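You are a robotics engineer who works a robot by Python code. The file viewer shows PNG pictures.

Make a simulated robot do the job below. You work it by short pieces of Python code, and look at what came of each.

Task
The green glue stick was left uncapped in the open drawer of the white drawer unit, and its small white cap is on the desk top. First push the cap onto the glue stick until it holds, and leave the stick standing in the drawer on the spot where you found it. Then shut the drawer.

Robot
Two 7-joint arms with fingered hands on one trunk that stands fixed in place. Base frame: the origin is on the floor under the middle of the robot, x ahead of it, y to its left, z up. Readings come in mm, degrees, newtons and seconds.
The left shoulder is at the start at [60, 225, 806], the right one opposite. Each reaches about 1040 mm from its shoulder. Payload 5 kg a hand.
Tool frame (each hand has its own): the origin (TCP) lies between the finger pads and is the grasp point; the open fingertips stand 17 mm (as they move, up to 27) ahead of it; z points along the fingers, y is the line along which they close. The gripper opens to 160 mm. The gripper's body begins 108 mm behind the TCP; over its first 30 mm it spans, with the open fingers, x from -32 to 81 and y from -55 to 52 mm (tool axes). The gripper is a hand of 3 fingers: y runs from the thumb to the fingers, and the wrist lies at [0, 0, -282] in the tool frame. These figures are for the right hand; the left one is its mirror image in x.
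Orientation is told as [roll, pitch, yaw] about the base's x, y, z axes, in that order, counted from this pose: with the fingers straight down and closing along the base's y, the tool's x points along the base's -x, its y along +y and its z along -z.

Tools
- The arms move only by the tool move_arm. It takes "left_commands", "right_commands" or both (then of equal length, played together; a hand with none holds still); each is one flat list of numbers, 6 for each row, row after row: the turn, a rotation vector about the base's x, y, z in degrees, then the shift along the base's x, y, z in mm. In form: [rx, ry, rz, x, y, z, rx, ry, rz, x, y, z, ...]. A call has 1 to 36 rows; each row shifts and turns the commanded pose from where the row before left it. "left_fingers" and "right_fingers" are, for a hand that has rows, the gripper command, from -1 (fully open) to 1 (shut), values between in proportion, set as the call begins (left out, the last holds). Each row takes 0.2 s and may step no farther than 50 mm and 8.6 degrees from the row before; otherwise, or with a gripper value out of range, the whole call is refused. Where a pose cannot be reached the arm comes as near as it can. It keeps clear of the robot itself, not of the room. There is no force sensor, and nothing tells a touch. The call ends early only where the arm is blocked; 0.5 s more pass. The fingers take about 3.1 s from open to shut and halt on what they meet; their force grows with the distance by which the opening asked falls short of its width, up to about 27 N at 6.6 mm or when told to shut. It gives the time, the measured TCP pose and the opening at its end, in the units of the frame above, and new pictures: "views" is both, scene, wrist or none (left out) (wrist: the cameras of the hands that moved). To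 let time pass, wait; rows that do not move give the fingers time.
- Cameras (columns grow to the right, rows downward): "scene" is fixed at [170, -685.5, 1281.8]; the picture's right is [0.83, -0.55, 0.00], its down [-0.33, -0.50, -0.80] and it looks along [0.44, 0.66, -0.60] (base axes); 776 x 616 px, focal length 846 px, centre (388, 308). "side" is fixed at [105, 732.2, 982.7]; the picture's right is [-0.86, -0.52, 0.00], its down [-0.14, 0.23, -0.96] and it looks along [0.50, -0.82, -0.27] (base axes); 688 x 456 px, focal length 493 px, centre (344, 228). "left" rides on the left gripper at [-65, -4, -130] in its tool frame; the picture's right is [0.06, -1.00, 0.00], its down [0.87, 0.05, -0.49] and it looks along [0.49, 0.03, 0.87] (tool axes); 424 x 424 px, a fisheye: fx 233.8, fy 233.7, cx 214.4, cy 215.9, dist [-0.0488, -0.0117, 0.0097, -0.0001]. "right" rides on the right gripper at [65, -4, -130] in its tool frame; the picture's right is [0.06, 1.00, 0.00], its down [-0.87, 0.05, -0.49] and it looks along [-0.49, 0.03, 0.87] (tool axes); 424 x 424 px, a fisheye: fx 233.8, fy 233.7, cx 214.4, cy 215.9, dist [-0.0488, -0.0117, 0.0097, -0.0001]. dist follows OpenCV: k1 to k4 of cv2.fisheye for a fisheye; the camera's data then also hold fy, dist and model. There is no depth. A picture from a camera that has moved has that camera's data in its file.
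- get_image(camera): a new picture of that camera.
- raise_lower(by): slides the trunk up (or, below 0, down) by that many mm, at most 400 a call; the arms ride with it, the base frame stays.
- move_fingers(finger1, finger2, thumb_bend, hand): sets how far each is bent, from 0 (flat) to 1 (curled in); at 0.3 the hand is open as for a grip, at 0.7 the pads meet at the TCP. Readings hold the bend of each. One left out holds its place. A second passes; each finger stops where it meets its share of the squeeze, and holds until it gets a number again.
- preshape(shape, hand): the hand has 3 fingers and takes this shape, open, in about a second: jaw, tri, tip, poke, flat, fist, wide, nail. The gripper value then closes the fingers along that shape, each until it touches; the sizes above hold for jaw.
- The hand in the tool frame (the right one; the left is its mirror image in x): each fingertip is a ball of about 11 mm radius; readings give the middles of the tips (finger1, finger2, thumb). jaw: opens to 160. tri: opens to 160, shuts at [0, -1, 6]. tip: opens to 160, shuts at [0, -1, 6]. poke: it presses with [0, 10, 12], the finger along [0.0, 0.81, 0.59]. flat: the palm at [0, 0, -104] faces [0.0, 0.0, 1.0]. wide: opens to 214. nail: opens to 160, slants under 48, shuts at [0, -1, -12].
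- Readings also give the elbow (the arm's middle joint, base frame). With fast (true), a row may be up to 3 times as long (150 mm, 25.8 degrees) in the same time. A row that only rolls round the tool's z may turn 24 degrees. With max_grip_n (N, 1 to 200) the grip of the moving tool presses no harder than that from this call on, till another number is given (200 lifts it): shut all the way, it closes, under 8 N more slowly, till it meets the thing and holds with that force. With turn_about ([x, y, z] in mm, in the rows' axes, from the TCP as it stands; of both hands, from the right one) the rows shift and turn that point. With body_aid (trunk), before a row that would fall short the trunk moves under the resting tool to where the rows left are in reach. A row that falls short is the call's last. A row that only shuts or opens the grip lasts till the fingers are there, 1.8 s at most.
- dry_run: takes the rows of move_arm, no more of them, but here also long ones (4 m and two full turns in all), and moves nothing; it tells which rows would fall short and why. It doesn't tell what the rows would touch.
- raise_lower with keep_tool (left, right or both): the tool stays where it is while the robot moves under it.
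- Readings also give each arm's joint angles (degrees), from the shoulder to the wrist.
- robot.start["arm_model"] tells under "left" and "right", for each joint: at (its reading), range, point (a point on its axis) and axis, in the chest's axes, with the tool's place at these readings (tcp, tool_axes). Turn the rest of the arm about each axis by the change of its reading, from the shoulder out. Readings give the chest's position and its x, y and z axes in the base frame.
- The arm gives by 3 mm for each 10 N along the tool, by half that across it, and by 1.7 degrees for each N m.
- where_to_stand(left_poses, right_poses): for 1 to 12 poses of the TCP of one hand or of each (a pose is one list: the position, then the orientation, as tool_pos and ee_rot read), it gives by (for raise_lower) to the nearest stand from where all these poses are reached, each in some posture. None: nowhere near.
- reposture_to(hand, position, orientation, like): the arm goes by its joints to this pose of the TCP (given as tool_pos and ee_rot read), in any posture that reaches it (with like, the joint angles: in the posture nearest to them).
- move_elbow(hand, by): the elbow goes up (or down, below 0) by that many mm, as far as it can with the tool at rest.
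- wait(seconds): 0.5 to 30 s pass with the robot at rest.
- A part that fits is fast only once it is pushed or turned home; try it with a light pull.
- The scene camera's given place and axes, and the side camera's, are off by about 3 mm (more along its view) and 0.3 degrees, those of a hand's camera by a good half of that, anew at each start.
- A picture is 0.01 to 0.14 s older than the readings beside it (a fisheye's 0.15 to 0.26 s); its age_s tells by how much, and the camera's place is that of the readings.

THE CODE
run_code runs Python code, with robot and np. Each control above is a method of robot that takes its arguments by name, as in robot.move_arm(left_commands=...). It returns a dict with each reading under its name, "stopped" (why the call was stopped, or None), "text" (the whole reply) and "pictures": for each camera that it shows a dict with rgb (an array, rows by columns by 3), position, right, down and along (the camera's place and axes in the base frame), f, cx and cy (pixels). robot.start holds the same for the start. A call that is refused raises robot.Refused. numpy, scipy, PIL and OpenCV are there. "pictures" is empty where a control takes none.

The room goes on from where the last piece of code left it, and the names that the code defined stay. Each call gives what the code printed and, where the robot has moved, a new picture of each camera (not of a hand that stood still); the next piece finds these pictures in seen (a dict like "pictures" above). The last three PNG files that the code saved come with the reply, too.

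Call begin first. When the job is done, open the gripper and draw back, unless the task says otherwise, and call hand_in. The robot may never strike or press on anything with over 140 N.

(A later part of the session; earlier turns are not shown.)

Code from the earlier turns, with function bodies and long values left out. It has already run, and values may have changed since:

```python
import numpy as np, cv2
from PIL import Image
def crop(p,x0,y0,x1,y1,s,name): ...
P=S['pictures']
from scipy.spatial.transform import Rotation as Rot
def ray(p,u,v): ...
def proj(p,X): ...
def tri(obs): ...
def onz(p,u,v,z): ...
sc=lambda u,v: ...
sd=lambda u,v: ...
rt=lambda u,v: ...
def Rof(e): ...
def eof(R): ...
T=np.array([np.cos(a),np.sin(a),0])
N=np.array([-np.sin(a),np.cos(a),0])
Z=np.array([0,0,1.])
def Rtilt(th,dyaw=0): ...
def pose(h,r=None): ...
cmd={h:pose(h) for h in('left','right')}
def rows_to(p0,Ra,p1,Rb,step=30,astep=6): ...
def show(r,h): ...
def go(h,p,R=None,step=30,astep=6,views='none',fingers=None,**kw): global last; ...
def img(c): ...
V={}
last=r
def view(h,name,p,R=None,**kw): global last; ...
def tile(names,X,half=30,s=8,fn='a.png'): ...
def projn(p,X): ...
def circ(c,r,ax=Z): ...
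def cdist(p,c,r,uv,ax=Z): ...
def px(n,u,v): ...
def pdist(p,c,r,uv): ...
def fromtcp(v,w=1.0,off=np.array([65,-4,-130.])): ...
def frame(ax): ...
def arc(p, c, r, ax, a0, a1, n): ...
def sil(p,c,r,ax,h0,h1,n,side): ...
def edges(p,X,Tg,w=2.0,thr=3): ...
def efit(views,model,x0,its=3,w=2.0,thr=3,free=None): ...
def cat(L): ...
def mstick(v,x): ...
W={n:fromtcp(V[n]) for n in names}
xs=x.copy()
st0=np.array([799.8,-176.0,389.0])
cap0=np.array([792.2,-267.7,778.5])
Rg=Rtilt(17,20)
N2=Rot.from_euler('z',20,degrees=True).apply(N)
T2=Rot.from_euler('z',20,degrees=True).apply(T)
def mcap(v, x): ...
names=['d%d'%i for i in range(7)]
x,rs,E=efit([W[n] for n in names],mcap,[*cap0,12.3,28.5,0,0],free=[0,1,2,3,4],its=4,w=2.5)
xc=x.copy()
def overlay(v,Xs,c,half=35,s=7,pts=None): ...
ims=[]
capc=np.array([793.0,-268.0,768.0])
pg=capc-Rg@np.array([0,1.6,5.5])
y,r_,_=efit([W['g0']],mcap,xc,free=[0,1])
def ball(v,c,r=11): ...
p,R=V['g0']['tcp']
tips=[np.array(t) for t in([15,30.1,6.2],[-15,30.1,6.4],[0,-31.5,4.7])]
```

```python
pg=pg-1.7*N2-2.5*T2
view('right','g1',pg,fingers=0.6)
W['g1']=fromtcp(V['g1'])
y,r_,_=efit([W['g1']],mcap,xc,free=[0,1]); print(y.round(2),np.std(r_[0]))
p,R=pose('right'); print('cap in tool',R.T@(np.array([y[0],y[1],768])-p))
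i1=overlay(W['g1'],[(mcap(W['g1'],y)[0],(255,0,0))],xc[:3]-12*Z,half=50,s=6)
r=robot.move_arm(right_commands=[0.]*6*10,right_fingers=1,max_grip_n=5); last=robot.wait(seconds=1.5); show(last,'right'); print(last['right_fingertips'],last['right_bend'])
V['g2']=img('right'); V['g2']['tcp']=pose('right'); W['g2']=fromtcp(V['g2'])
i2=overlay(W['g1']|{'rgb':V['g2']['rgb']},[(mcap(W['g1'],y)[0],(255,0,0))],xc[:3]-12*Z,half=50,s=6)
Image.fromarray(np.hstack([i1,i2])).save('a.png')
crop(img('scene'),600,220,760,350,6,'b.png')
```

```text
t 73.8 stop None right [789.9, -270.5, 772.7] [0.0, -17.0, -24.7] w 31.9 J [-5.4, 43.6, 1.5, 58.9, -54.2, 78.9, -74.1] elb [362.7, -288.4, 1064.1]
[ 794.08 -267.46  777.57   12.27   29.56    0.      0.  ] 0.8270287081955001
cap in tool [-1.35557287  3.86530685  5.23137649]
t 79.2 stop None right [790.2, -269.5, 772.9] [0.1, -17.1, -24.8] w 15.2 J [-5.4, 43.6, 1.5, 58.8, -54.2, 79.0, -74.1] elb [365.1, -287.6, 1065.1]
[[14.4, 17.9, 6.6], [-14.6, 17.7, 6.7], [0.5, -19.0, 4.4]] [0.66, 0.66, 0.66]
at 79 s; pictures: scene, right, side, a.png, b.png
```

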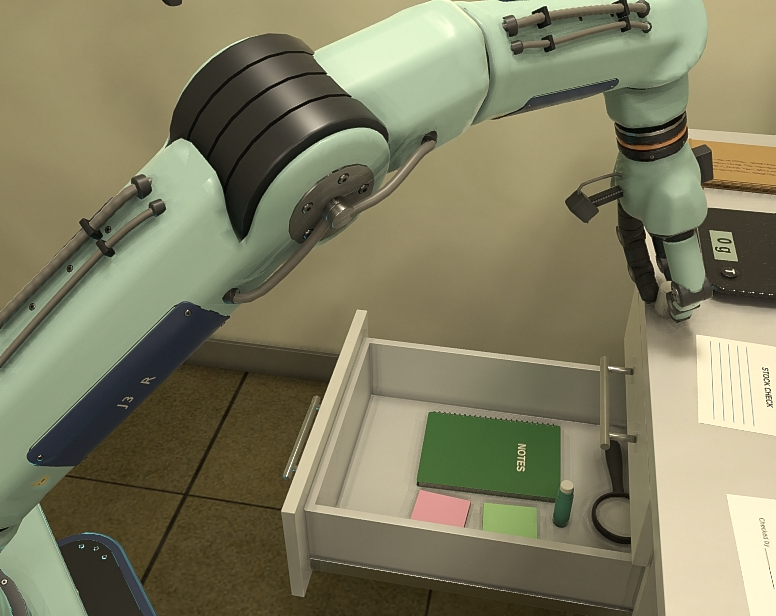

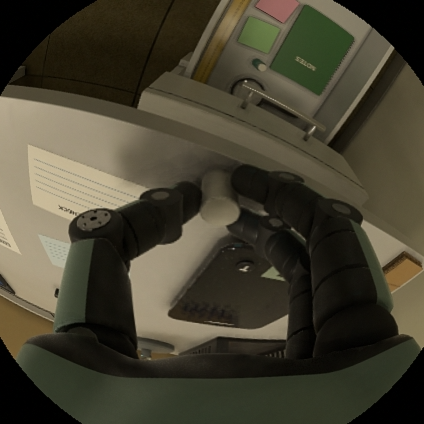

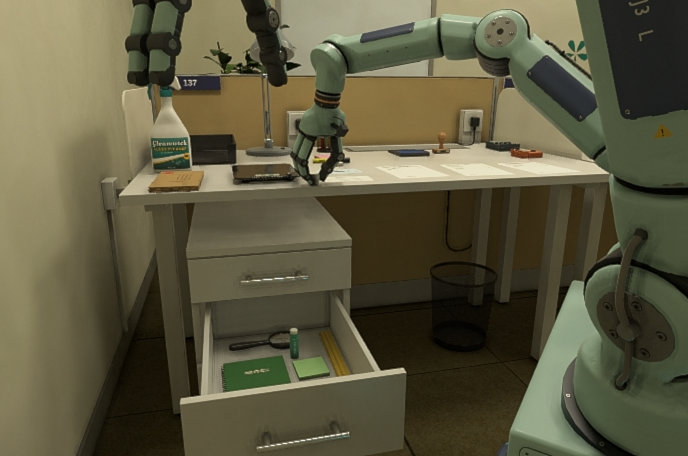

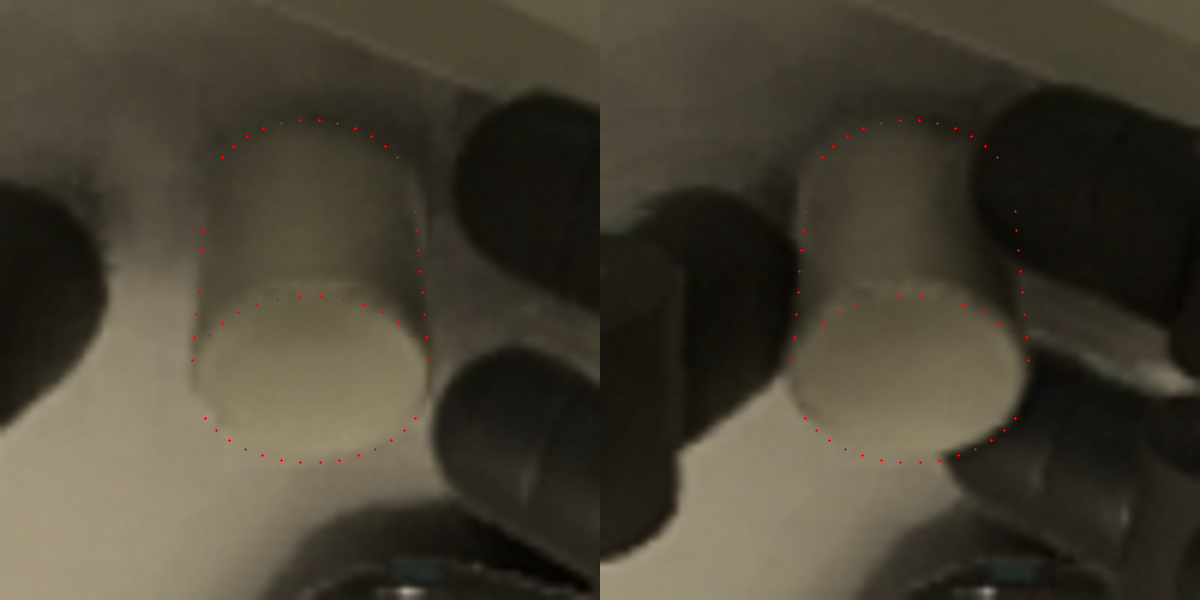

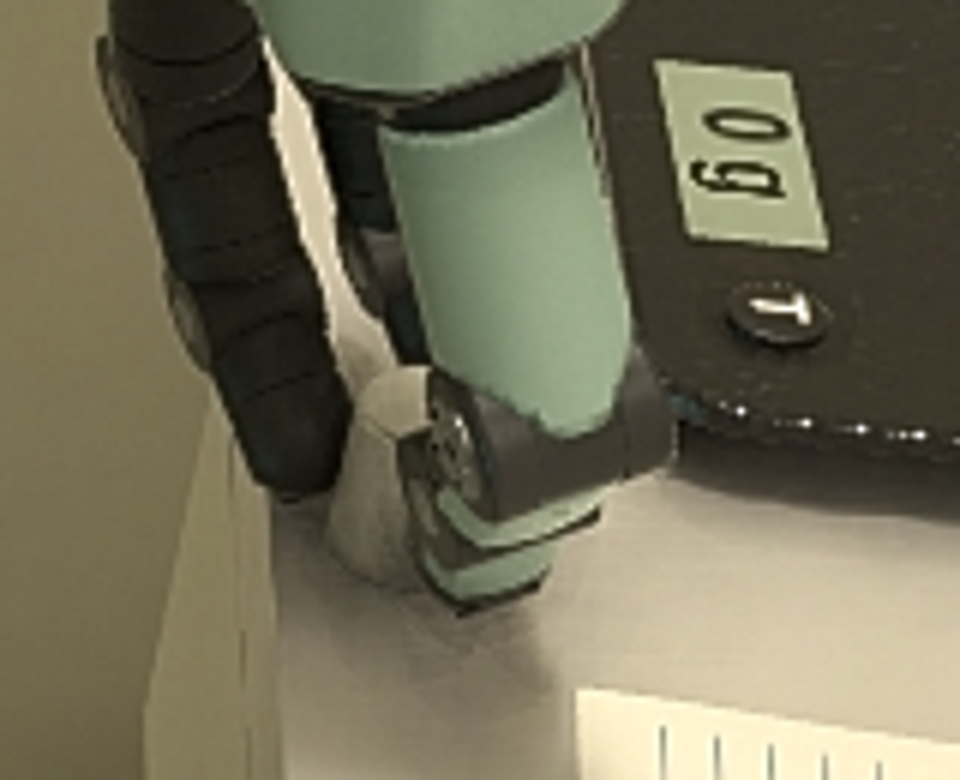

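```python
r=robot.move_arm(right_commands=[0.]*6*5,right_fingers=1,max_grip_n=15); last=robot.wait(seconds=1); show(last,'right'); print(last['right_fingertips'],last['right_bend'])
V['g3']=img('right'); V['g3']['tcp']=pose('right')
go('right',pg+20*Z,step=5)
view('right','g4',pg+45*Z+90*N2,step=20); print(last['right_fingertips'])
V['sc_g4']=img('scene'); V['sd_g4']=img('side')
ims=[overlay(W['g1']|{'rgb':V[n]['rgb']},[(mcap(W['g1'],y)[0],(255,0,0))],xc[:3]-12*Z,half=50,s=6) for n in('g3','g4')]
Image.fromarray(np.hstack(ims)).save('a.png')
Image.fromarray(np.hstack([overlay(V['sc_g4'],[],pose('right')[0],half=40,s=7),overlay(V['sd_g4'],[],pose('right')[0],half=20,s=14)])).save('b.png')
```

```text
t 81.3 stop None right [790.2, -269.5, 772.6] [0.1, -17.1, -24.8] w 15.7 J [-5.4, 43.6, 1.5, 58.8, -54.2, 79.1, -74.1] elb [365.1, -287.6, 1065.1]
[[14.4, 17.9, 6.6], [-14.7, 16.8, 6.2], [0.3, -18.1, 4.0]] [0.67, 0.67, 0.66]
t 82.5 stop None right [791.2, -270.4, 793.1] [0.0, -17.2, -24.7] w 14.7 J [-6.2, 43.6, 1.1, 55.9, -54.7, 82.4, -76.6] elb [362.7, -284.1, 1067.5]
t 83.8 stop None right [709.7, -233.4, 817.9] [-0.1, -17.3, -24.7] w 14.7 J [-11.0, 30.6, 1.4, 77.3, -55.2, 76.7, -65.0] elb [291.7, -292.7, 1125.2]
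[[14.4, 17.9, 6.6], [-14.7, 16.8, 6.2], [0.4, -19.3, 3.8]]
at 85 s; pictures: scene, right, side, a.png, b.png
```

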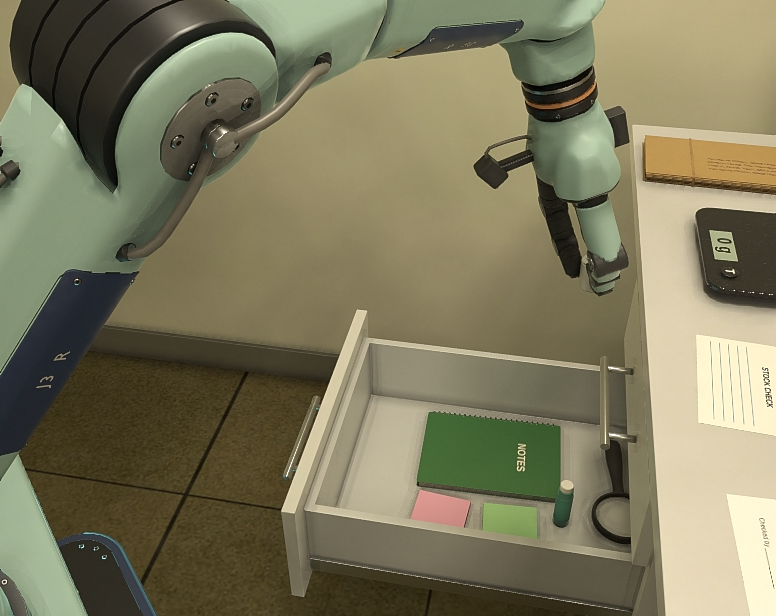

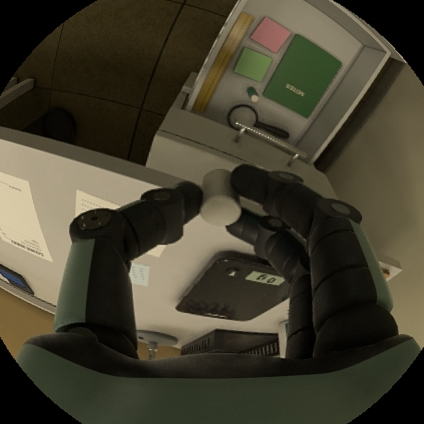

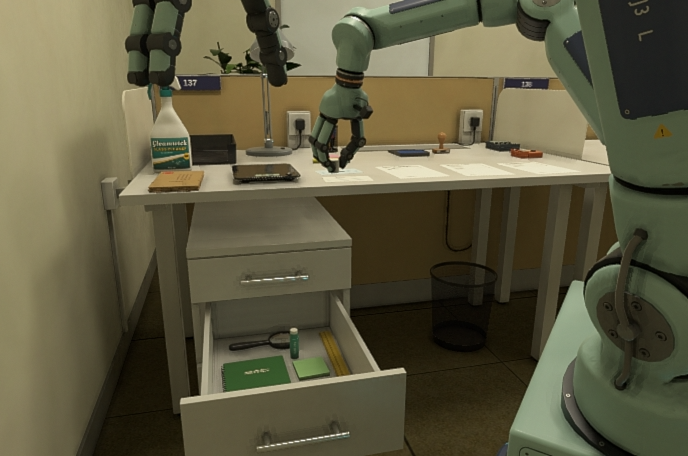

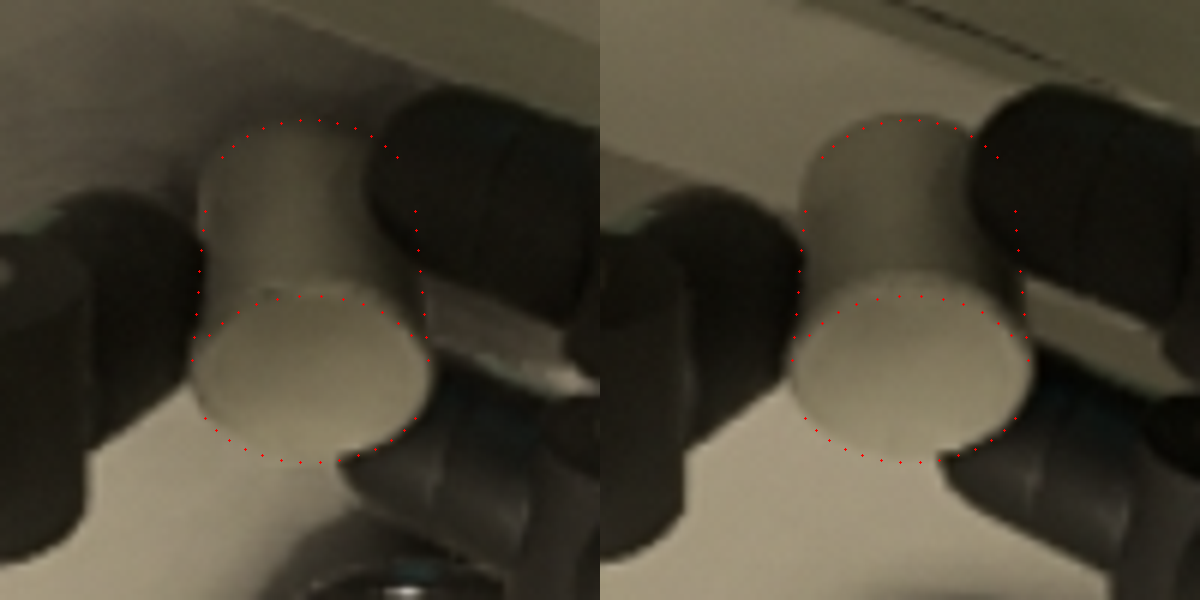

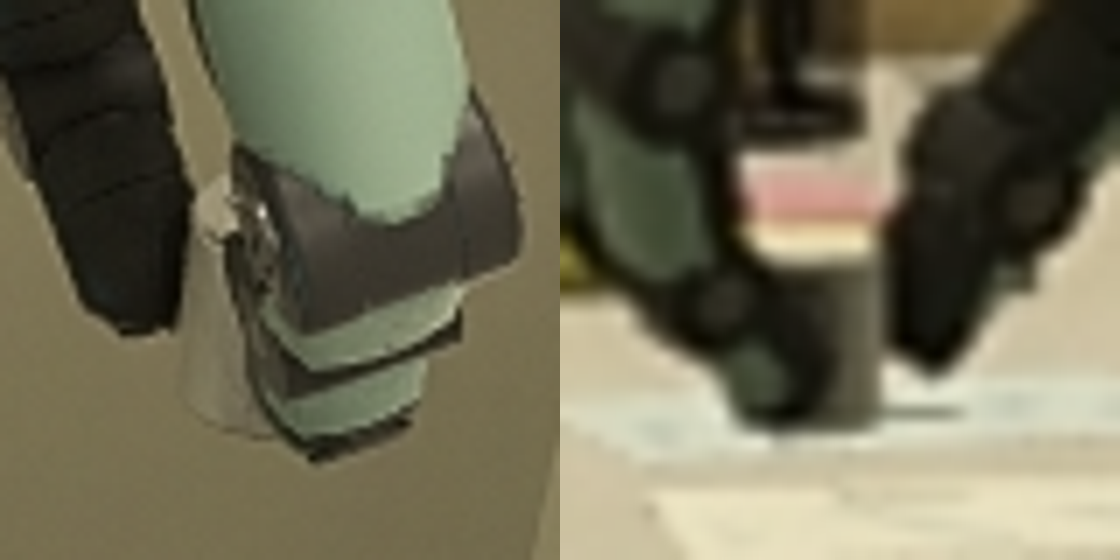

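```python
pc,Rc=V['g3']['tcp']; capT=np.array([-1.0,3.4,5.3])+Rg.T@(Z*9.6)   # top centre in the tool frame, first guess
go('right',st0+150*N+440*Z)
view('right','h0',st0+150*N+70*T+120*Z)
def mheld(v,x):
    p,R=v['tcp']; c=p+R@np.array(x[:3]); ax=R@Rg.T@(Z+x[5]*N2+x[6]*T2); ax=ax/np.linalg.norm(ax)
    return cat([arc(v,c,x[3],ax,-45,45,10),arc(v,c,x[3],ax,95,265,24),arc(v,c-x[4]*ax,x[3],ax,-HB[0],HB[1],18),sil(v,c,x[3],ax,-x[4]+1,-2,12,SS)])
W['h0']=fromtcp(V['h0']); HB=(85,30); SS=-1
v=W['h0']; x0=[*capT,12.27,29,0,0]
Image.fromarray(overlay(v,[(mheld(v,x0)[0],(255,0,0))],v['tcp'][0],half=45,s=10)).save('a.png')
```

```text
t 86.3 stop None right [694.7, -70.1, 828.2] [-0.1, -17.2, -24.8] w 15.1 J [-25.4, 38.1, 1.8, 71.6, -58.9, 84.6, -54.0] elb [311.4, -209.5, 1124.5]
t 89.0 stop None right [744.8, -18.5, 509.3] [0.3, -17.0, -24.9] w 15.0 J [-19.3, 65.6, 0.5, 72.9, -60.2, 52.4, -27.6] elb [419.2, -151.2, 972.6]
at 90 s; pictures: scene, right, side, a.png
```

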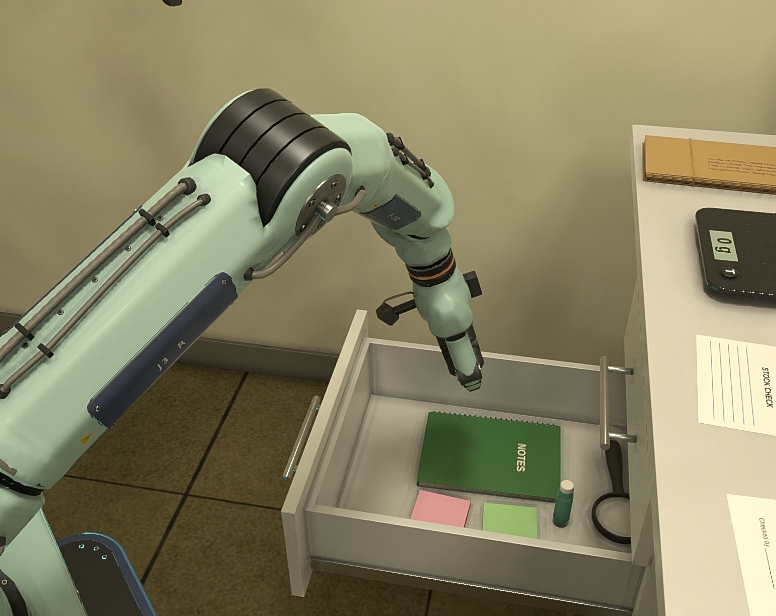

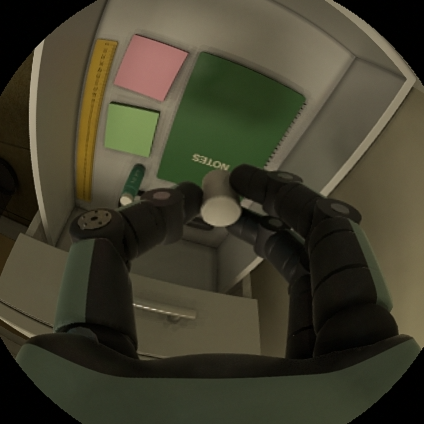

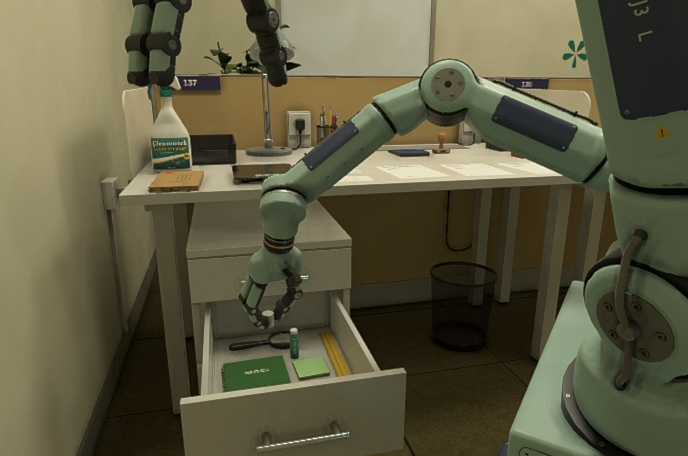

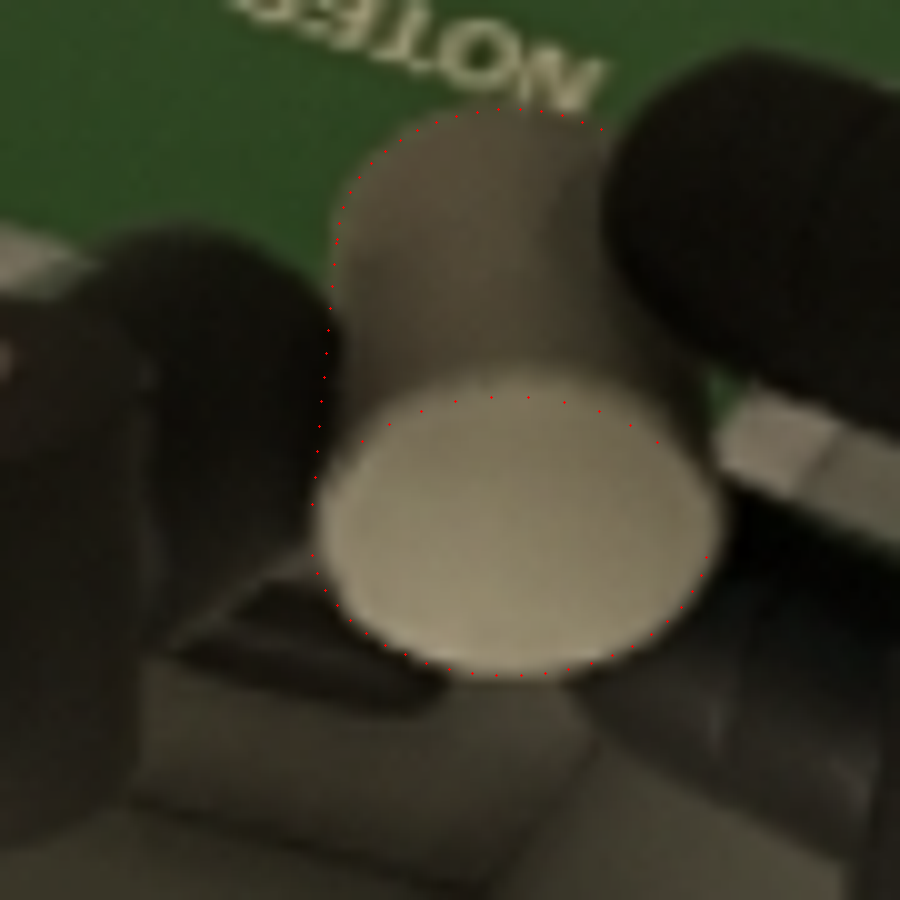

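```python
def mheld(v,x):
    # x: rim centre offset (N2,T2,Z) from capB0, r, height, tilts
    p,R=v['tcp']; Q=R@Rg.T; b=p+R@capB0+Q@(x[0]*N2+x[1]*T2+x[2]*Z); ax=Q@(Z+x[5]*N2+x[6]*T2); ax=ax/np.linalg.norm(ax)
    return cat([arc(v,b+x[4]*ax,x[3],ax,85,275,30),arc(v,b,x[3],ax,-88,20,24)])
capB0=capT-Rg.T@(Z*29)
for n in('h0','g4'):
    W[n]=fromtcp(V[n]); x,r_,_=efit([W[n]],mheld,[0,0,0,12.27,29,0,0],free=[0,1,3,4,6]); print(n,x.round(3),np.std(r_[0]))
x,r_,_=efit([W['h0'],W['g4']],mheld,[0,0,0,12.27,29,0,0],free=[0,1,3,4,6]); xh=x.copy()
capB=capB0+Rg.T@(x[0]*N2+x[1]*T2); print('rim centre in tool',capB, Rg@capB)
def tcp_for(rim): return np.array(rim)-Rg@capB
go('right',tcp_for(st0+60*N+25*Z))
view('right','h1',tcp_for(st0+14*Z),step=15)
V['sc_h1']=img('scene'); V['sd_h1']=img('side')
W['h1']=v=fromtcp(V['h1'])
Image.fromarray(overlay(v,[(mheld(v,xh)[0],(255,0,0)),(mstick(v,xs)[0],(255,255,0))],st0,half=55,s=9)).save('a.png')
crop(V['sc_h1'],520,420,620,540,9,'b.png'); crop(V['sd_h1'],264,295,324,365,14,'c.png')
```

```text
h0 [ 0.872 -0.609  0.    12.081 29.921  0.     0.045] 0.41714609806657166
g4 [5.7400e-01 9.0000e-02 0.0000e+00 1.2593e+01 2.8806e+01 0.0000e+00
 9.0000e-03] 0.29425941062794436
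rim centre in tool [ 5.43170289  3.0954518  23.62005117] [  2.85202882   2.09210122 -24.1760435 ]
t 91.2 stop None right [754.2, -135.6, 437.3] [0.4, -17.0, -24.8] w 15.0 J [-8.2, 66.2, -1.3, 77.4, -63.0, 40.4, -26.8] elb [439.4, -217.8, 946.5]
t 92.5 stop None right [796.0, -177.5, 425.8] [0.2, -16.9, -24.8] w 15.0 J [-2.7, 70.3, 1.2, 66.4, -60.8, 44.5, -38.4] elb [449.8, -241.6, 906.9]
at 93 s; pictures: scene, right, side, a.png, b.png, c.png
```

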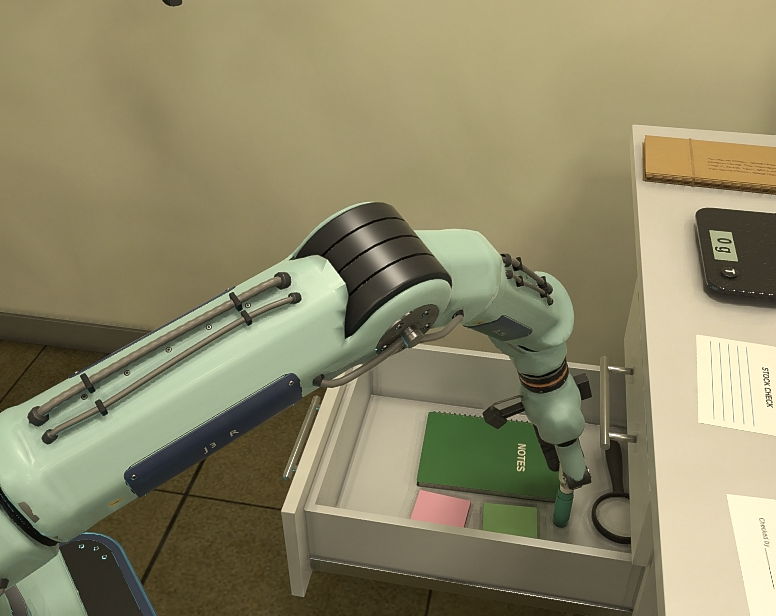

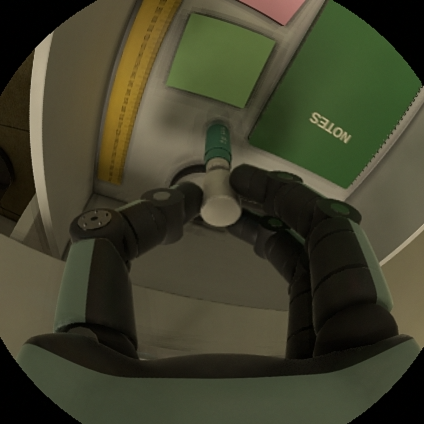

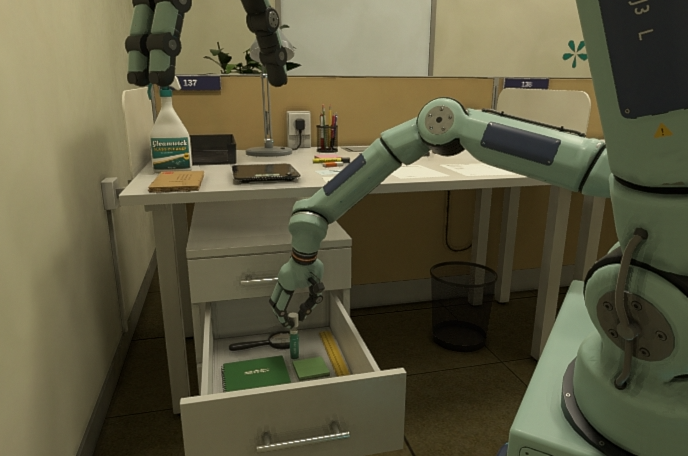

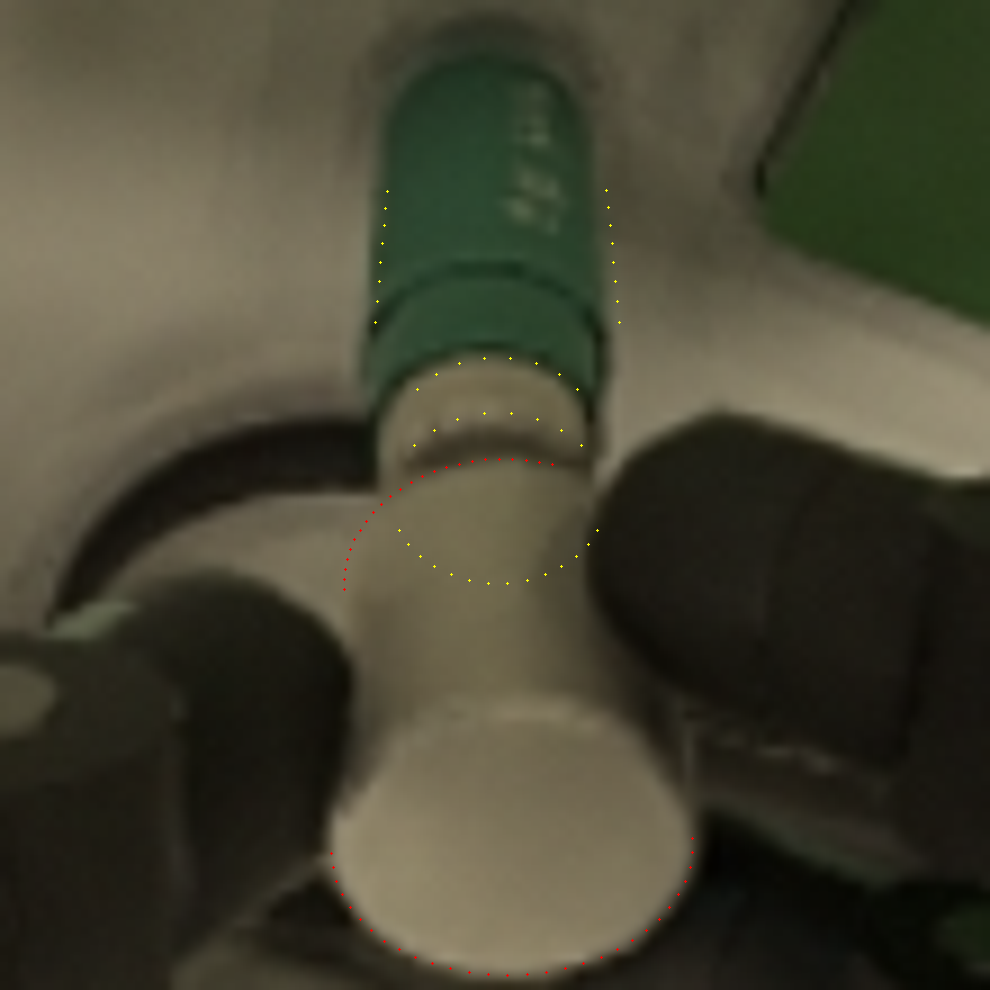

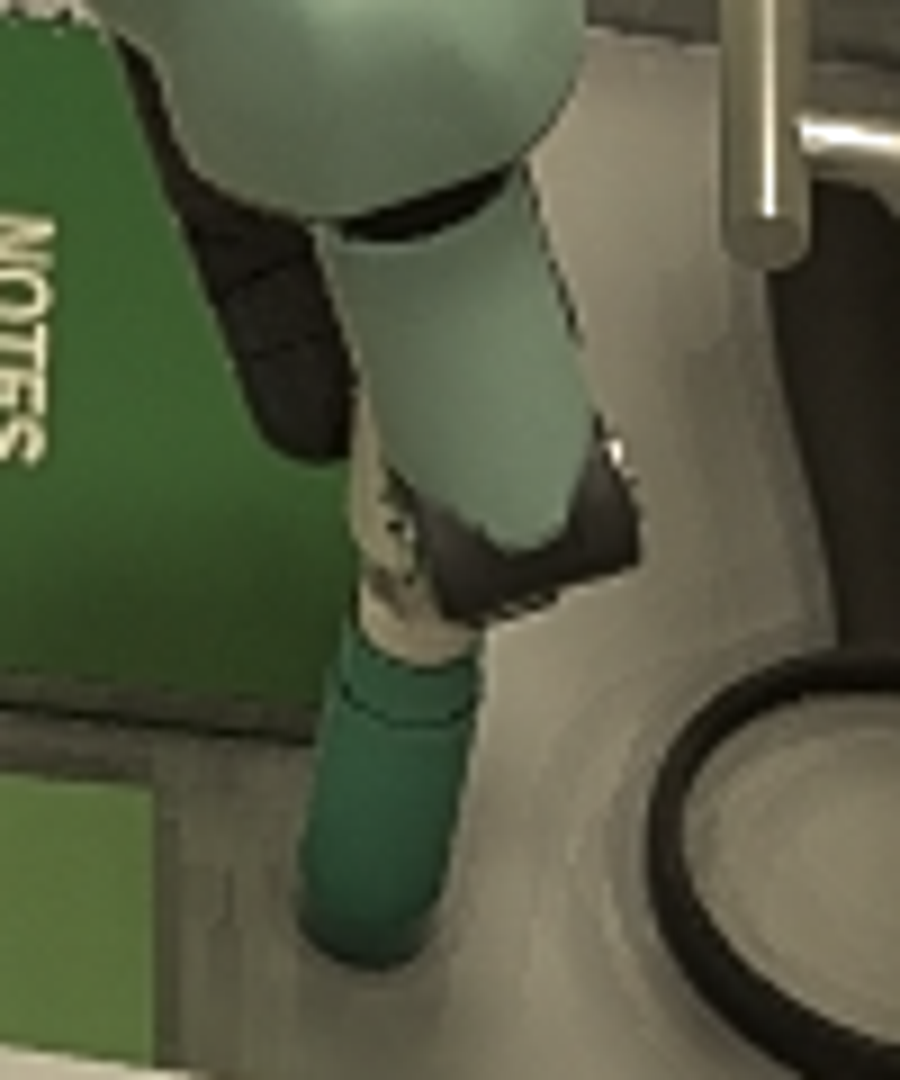

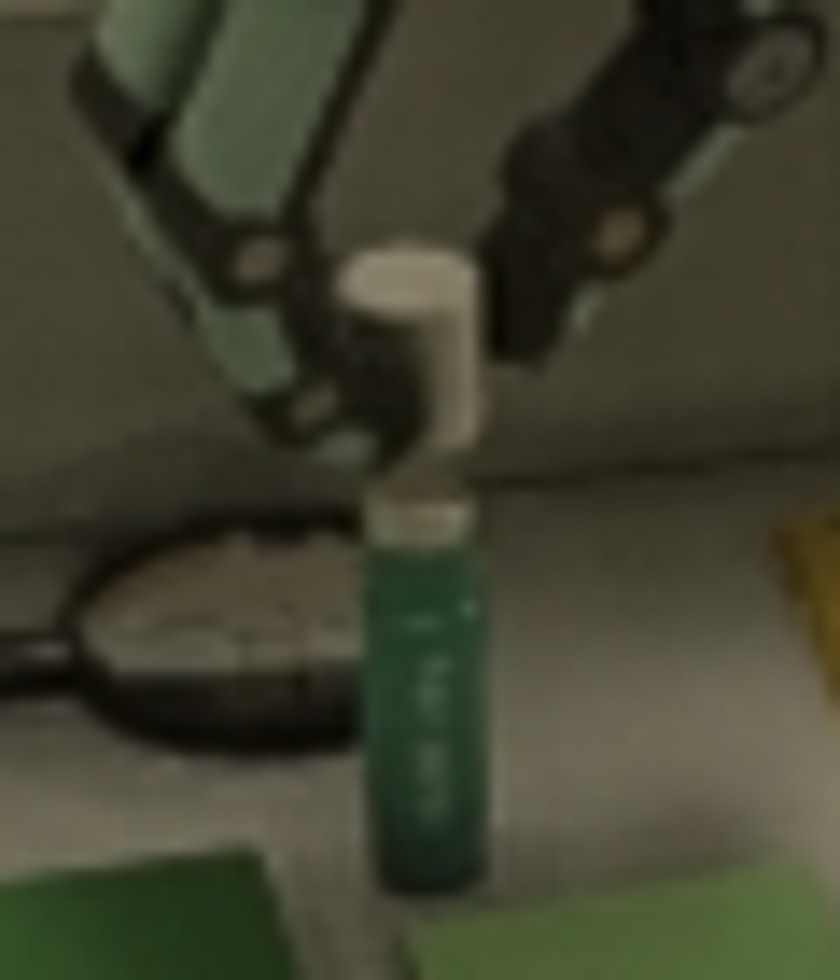

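```python
def half(v):  # pinhole pictures: put the centre in index coordinates
    q=dict(v); q['cx']=v['cx']-.5; q['cy']=v['cy']-.5; return q
def mstick2(v,x):
    c=np.array([x[0],x[1],0])
    return cat([arc(v,c+(xs[2]-xs[5])*Z,xs[3],Z,-45,45,10),sil(v,c,x[2],Z,335,362,12,1),sil(v,c,x[2],Z,335,362,12,-1)])
def mbody(v,x,h=(330,362)):
    c=np.array([x[0],x[1],0]); return cat([sil(v,c,x[2],Z,*h,16,1),sil(v,c,x[2],Z,*h,16,-1)])
S0=half(P['scene'])
d=st0-S0['position']; d[2]=0; d/=np.linalg.norm(d); L=np.array([-d[1],d[0],0])   # to the left in the scene picture
def mfull(v,x):
    c=st0+x[0]*L+x[1]*d; c[2]=0
    return cat([sil(v,c,x[2],Z,330,362,16,1),sil(v,c,x[2],Z,330,362,16,-1),arc(v,c+389*Z,x[3],Z,100,260,16),arc(v,c+380.5*Z,x[3],Z,-60,60,10)])
xsc,r_,_=efit([S0],mfull,[0,0,11.4,9],w=3.5,its=5); xsc,r_,_=efit([S0],mfull,xsc,w=1.5); print('stick in scene',xsc.round(2),np.std(r_[0]))
sts=st0+xsc[0]*L+xsc[1]*d
xcs,r_,_=efit([S0],mcap,[*cap0,12.3,29,0,0],free=[0,1,3,4],w=3.5,its=5); xcs,r_,_=efit([S0],mcap,xcs,free=[0,1,3,4],w=1.5); print('cap in scene',xcs.round(2),np.std(r_[0]))
def measure(n,hh=(3,14),plot=True):
    v=W[n]=fromtcp(V[n]); p,R=v['tcp']; rim=p+R@capB
    y,r_,_=efit([v],mstick2,[xs[0],xs[1],11.45],w=2.5); e=rim-np.r_[y[:2],0]
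    print('wrist: rim z %.1f  rim-stick N2 %.2f T2 %.2f (L %.2f) r %.2f res %.2f'%(rim[2],e@N2,e@T2,e@L,y[2],np.std(r_[0])))
    s=half(V['sc_'+n]); out=[]
    def ml(v,x): c=sts+x[0]*L; c[2]=rim[2]; return sil(v,c,xcs[3],Z,*hh,12,SIDE)
    z,r_,E=efit([s],ml,[0.],w=2); print('scene: cap-stick along L %.2f res %.2f n %d'%(z[0],np.std(r_[0]),len(r_[0])))
    if plot:
        c=sts.copy(); c[2]=rim[2]
        Image.fromarray(np.hstack([overlay(s,[(ml(s,z)[0],(255,0,0)),(mfull(s,xsc)[0],(255,255,0)),(circ(c,xcs[3])[::24],(0,255,255))],st0,half=30,s=11),overlay(v,[(mheld(v,xh)[0],(255,0,0)),(mstick2(v,y)[0],(255,255,0))],st0,half=55,s=6)])).save('a.png')
    return e,z[0]
SIDE=1 if (sil(S0,sts,12,Z,0,1,2,1)[0][0]-sts)@L>0 else -1
measure('h1')
```

```text
stick in scene [-1.1  10.86 11.51  5.69] 0.31546922004763395
cap in scene [ 797.04 -263.79  778.5    12.64   28.87    0.      0.  ] 0.27886494048147714
wrist: rim z 401.8  rim-stick N2 1.06 T2 1.37 (L 1.55) r 11.34 res 0.28
scene: cap-stick along L 1.69 res 0.24 n 12
at 93 s; pictures: a.png
```

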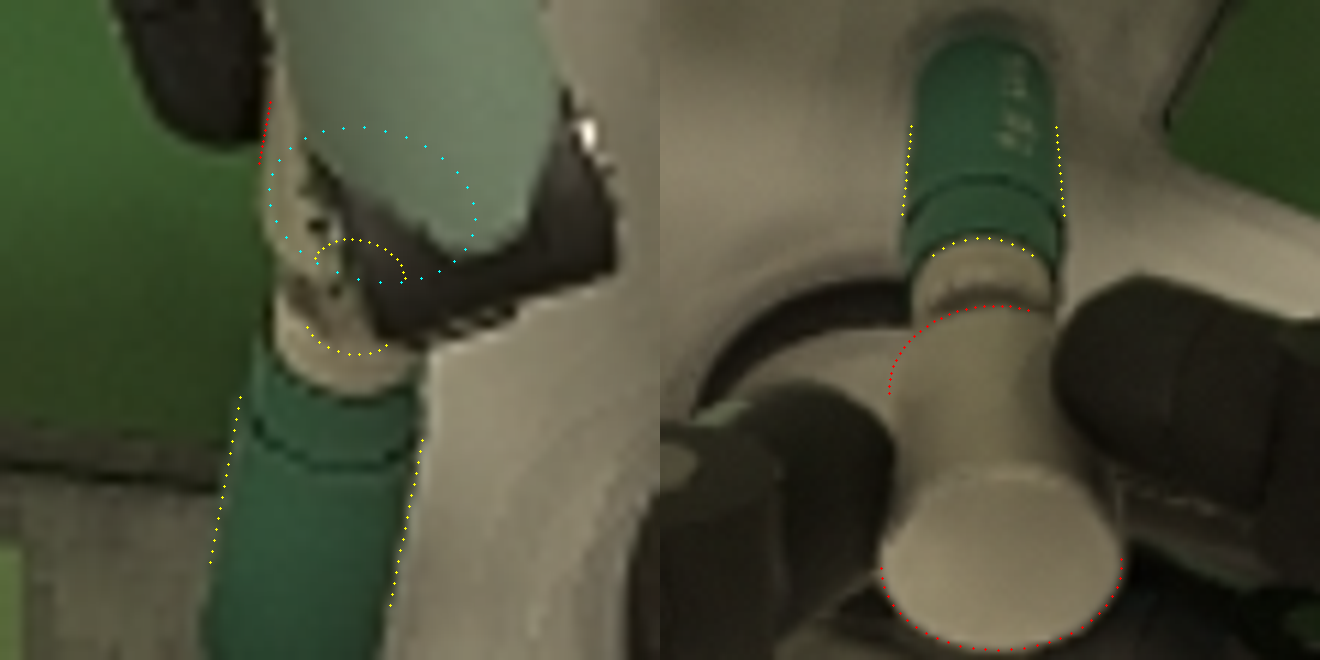

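```python
xsc,r_,_=efit([S0],mfull,[-1,4.5,11.4,9],free=[0,1,2],w=2,its=4); print(xsc.round(2),np.std(r_[0])); sts=st0+xsc[0]*L+xsc[1]*d
def step(n,dn=0,dt=0,dz=0,stp=3,**kw):
    view('right',n,cmd['right'][0]+dn*N2+dt*T2+dz*Z,step=stp,**kw); V['sc_'+n]=img('scene'); V['sd_'+n]=img('side')
step('h2',-1.1,-1.4,-8)
measure('h2')
crop(V['sc_h2'],520,420,620,540,8,'b.png')
```

```text
[-1.17  7.07 11.39  9.  ] 0.3399956774429068
t 94.3 stop None right [796.3, -179.5, 419.0] [0.3, -17.2, -24.8] w 15.0 J [-2.5, 71.0, 0.9, 66.1, -60.9, 43.8, -37.9] elb [448.6, -241.2, 901.9]
wrist: rim z 394.4  rim-stick N2 0.45 T2 -0.64 (L 0.12) r 11.44 res 0.25
scene: cap-stick along L -0.03 res 0.13 n 12
at 95 s; pictures: scene, right, side, a.png, b.png
```

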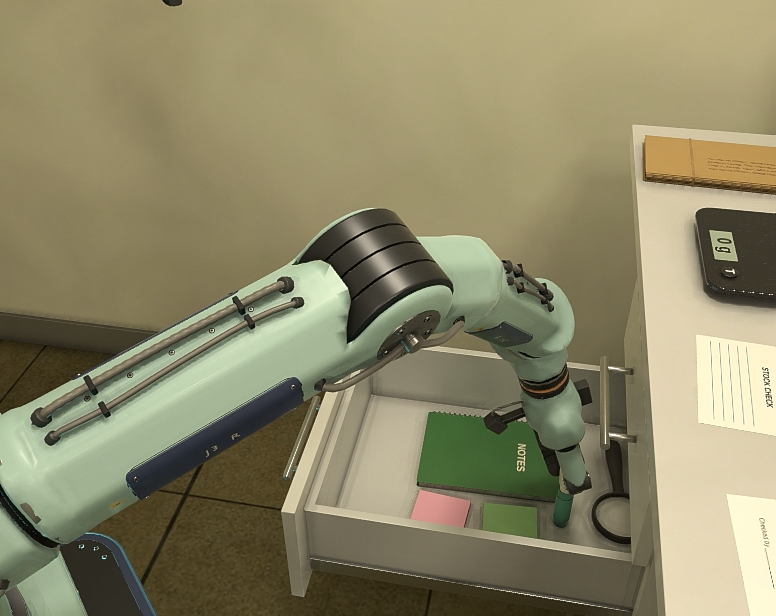

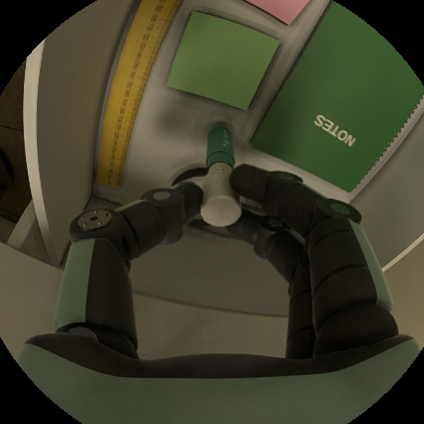

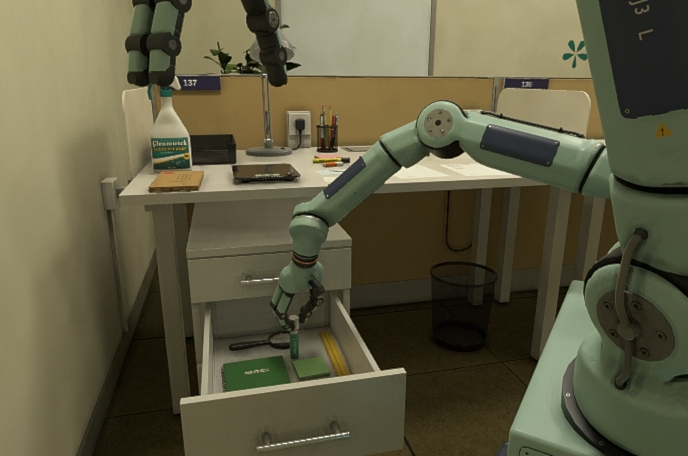

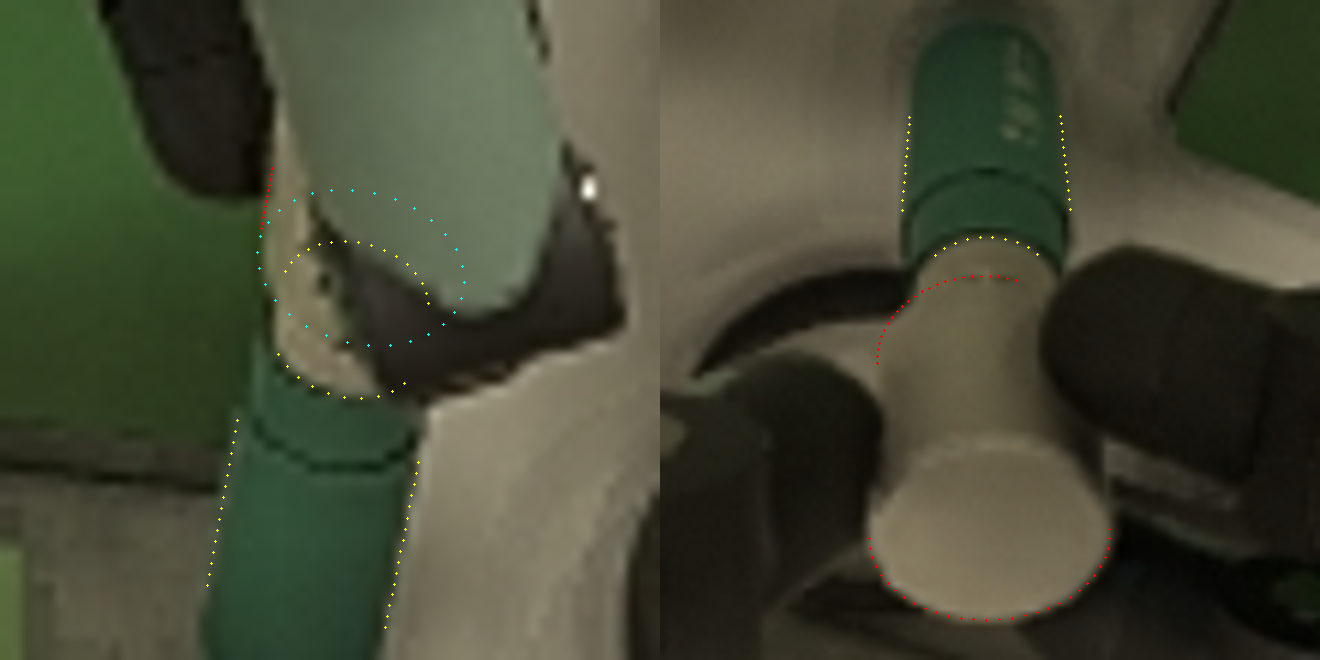

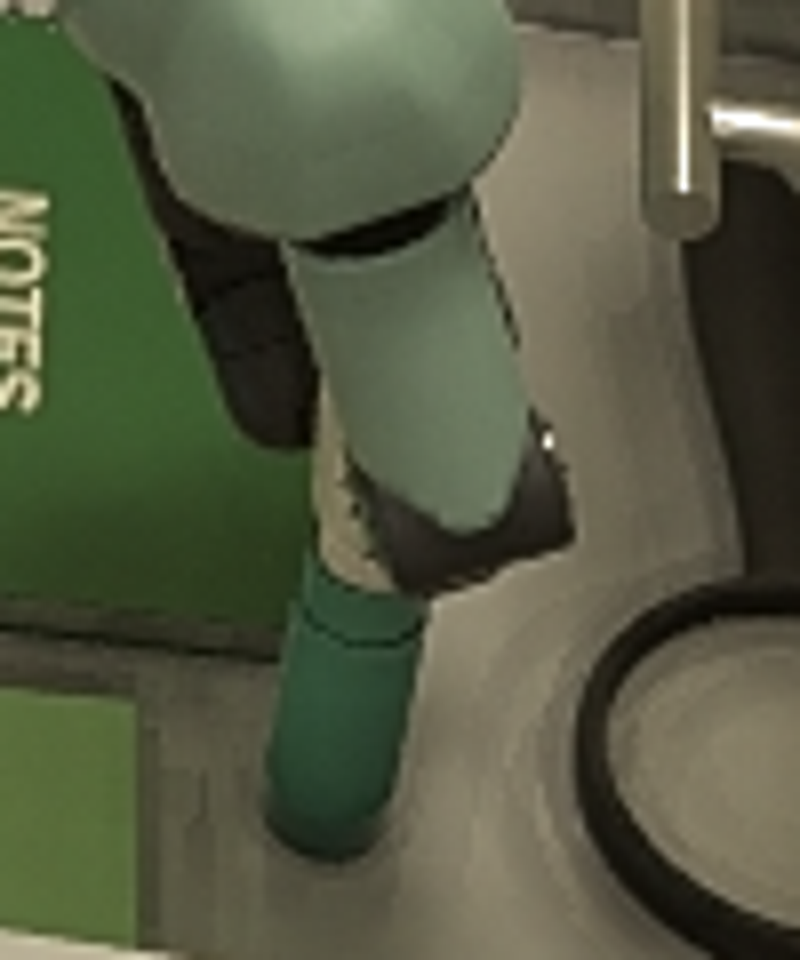

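```python
def measure2(n):
    v=W[n]=fromtcp(V[n]); p,R=v['tcp']; rim=p+R@capB
    def mb(v,x): c=st0+x[0]*T2; c[2]=0; return cat([sil(v,c,x[1],Z,335,358,16,1),sil(v,c,x[1],Z,335,358,16,-1)])
    y,r_,_=efit([v],mb,[0,11.45],w=2.5); e=rim-(st0+y[0]*T2)
    xx,r2,_=efit([v],mheld,xh,free=[0,1]); 
    print('wrist: rim z %.1f rim-stick T2 %.2f res %.2f; cap shift in hand'%(rim[2],e@T2,np.std(r_[0])),(xx-xh)[:2].round(2))
    s=half(V['sc_'+n])
    def ms(v,x): c=sts+x[0]*L; c[2]=0; return cat([sil(v,c,x[1],Z,325,355,16,1),sil(v,c,x[1],Z,325,355,16,-1)])
    z0,r_,_=efit([s],ms,[0,11.4],w=2)
    def ml(v,x): c=sts+x[0]*L; c[2]=rim[2]; return sil(v,c,xcs[3],Z,3,14,12,SIDE)
    z,r_,E=efit([s],ml,[0.],w=2); print('scene: stick moved L %.2f, cap L %.2f'%(z0[0],z[0]))
    Image.fromarray(np.hstack([overlay(s,[],st0-20*Z,half=30,s=11),overlay(v,[(mheld(v,xh)[0],(255,0,0))],st0-10*Z,half=55,s=6)])).save('a.png')
    crop(V['sd_'+n],264,300,324,365,12,'b.png')
step('h3',-0.25,0.5,-4,stp=2); measure2('h3')
step('h4',0,0,-6,stp=1.5); measure2('h4')
```

```text
t 96.0 stop None right [796.7, -178.4, 414.0] [0.3, -17.2, -24.7] w 15.0 J [-2.4, 71.5, 0.9, 65.7, -60.9, 43.7, -37.9] elb [452.4, -238.6, 898.2]
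wrist: rim z 389.8 rim-stick T2 -0.22 res 0.28; cap shift in hand [-0.13  0.15]
scene: stick moved L -0.07, cap L -0.32
t 97.9 stop None right [796.8, -178.0, 408.6] [0.3, -17.2, -24.7] w 15.0 J [-2.3, 72.2, 0.8, 65.2, -60.9, 43.3, -37.7] elb [451.1, -239.3, 891.6]
wrist: rim z 384.4 rim-stick T2 0.23 res 0.22; cap shift in hand [-0.28  0.1 ]
scene: stick moved L -0.09, cap L -0.44
at 99 s; pictures: scene, right, side, a.png, b.png
```

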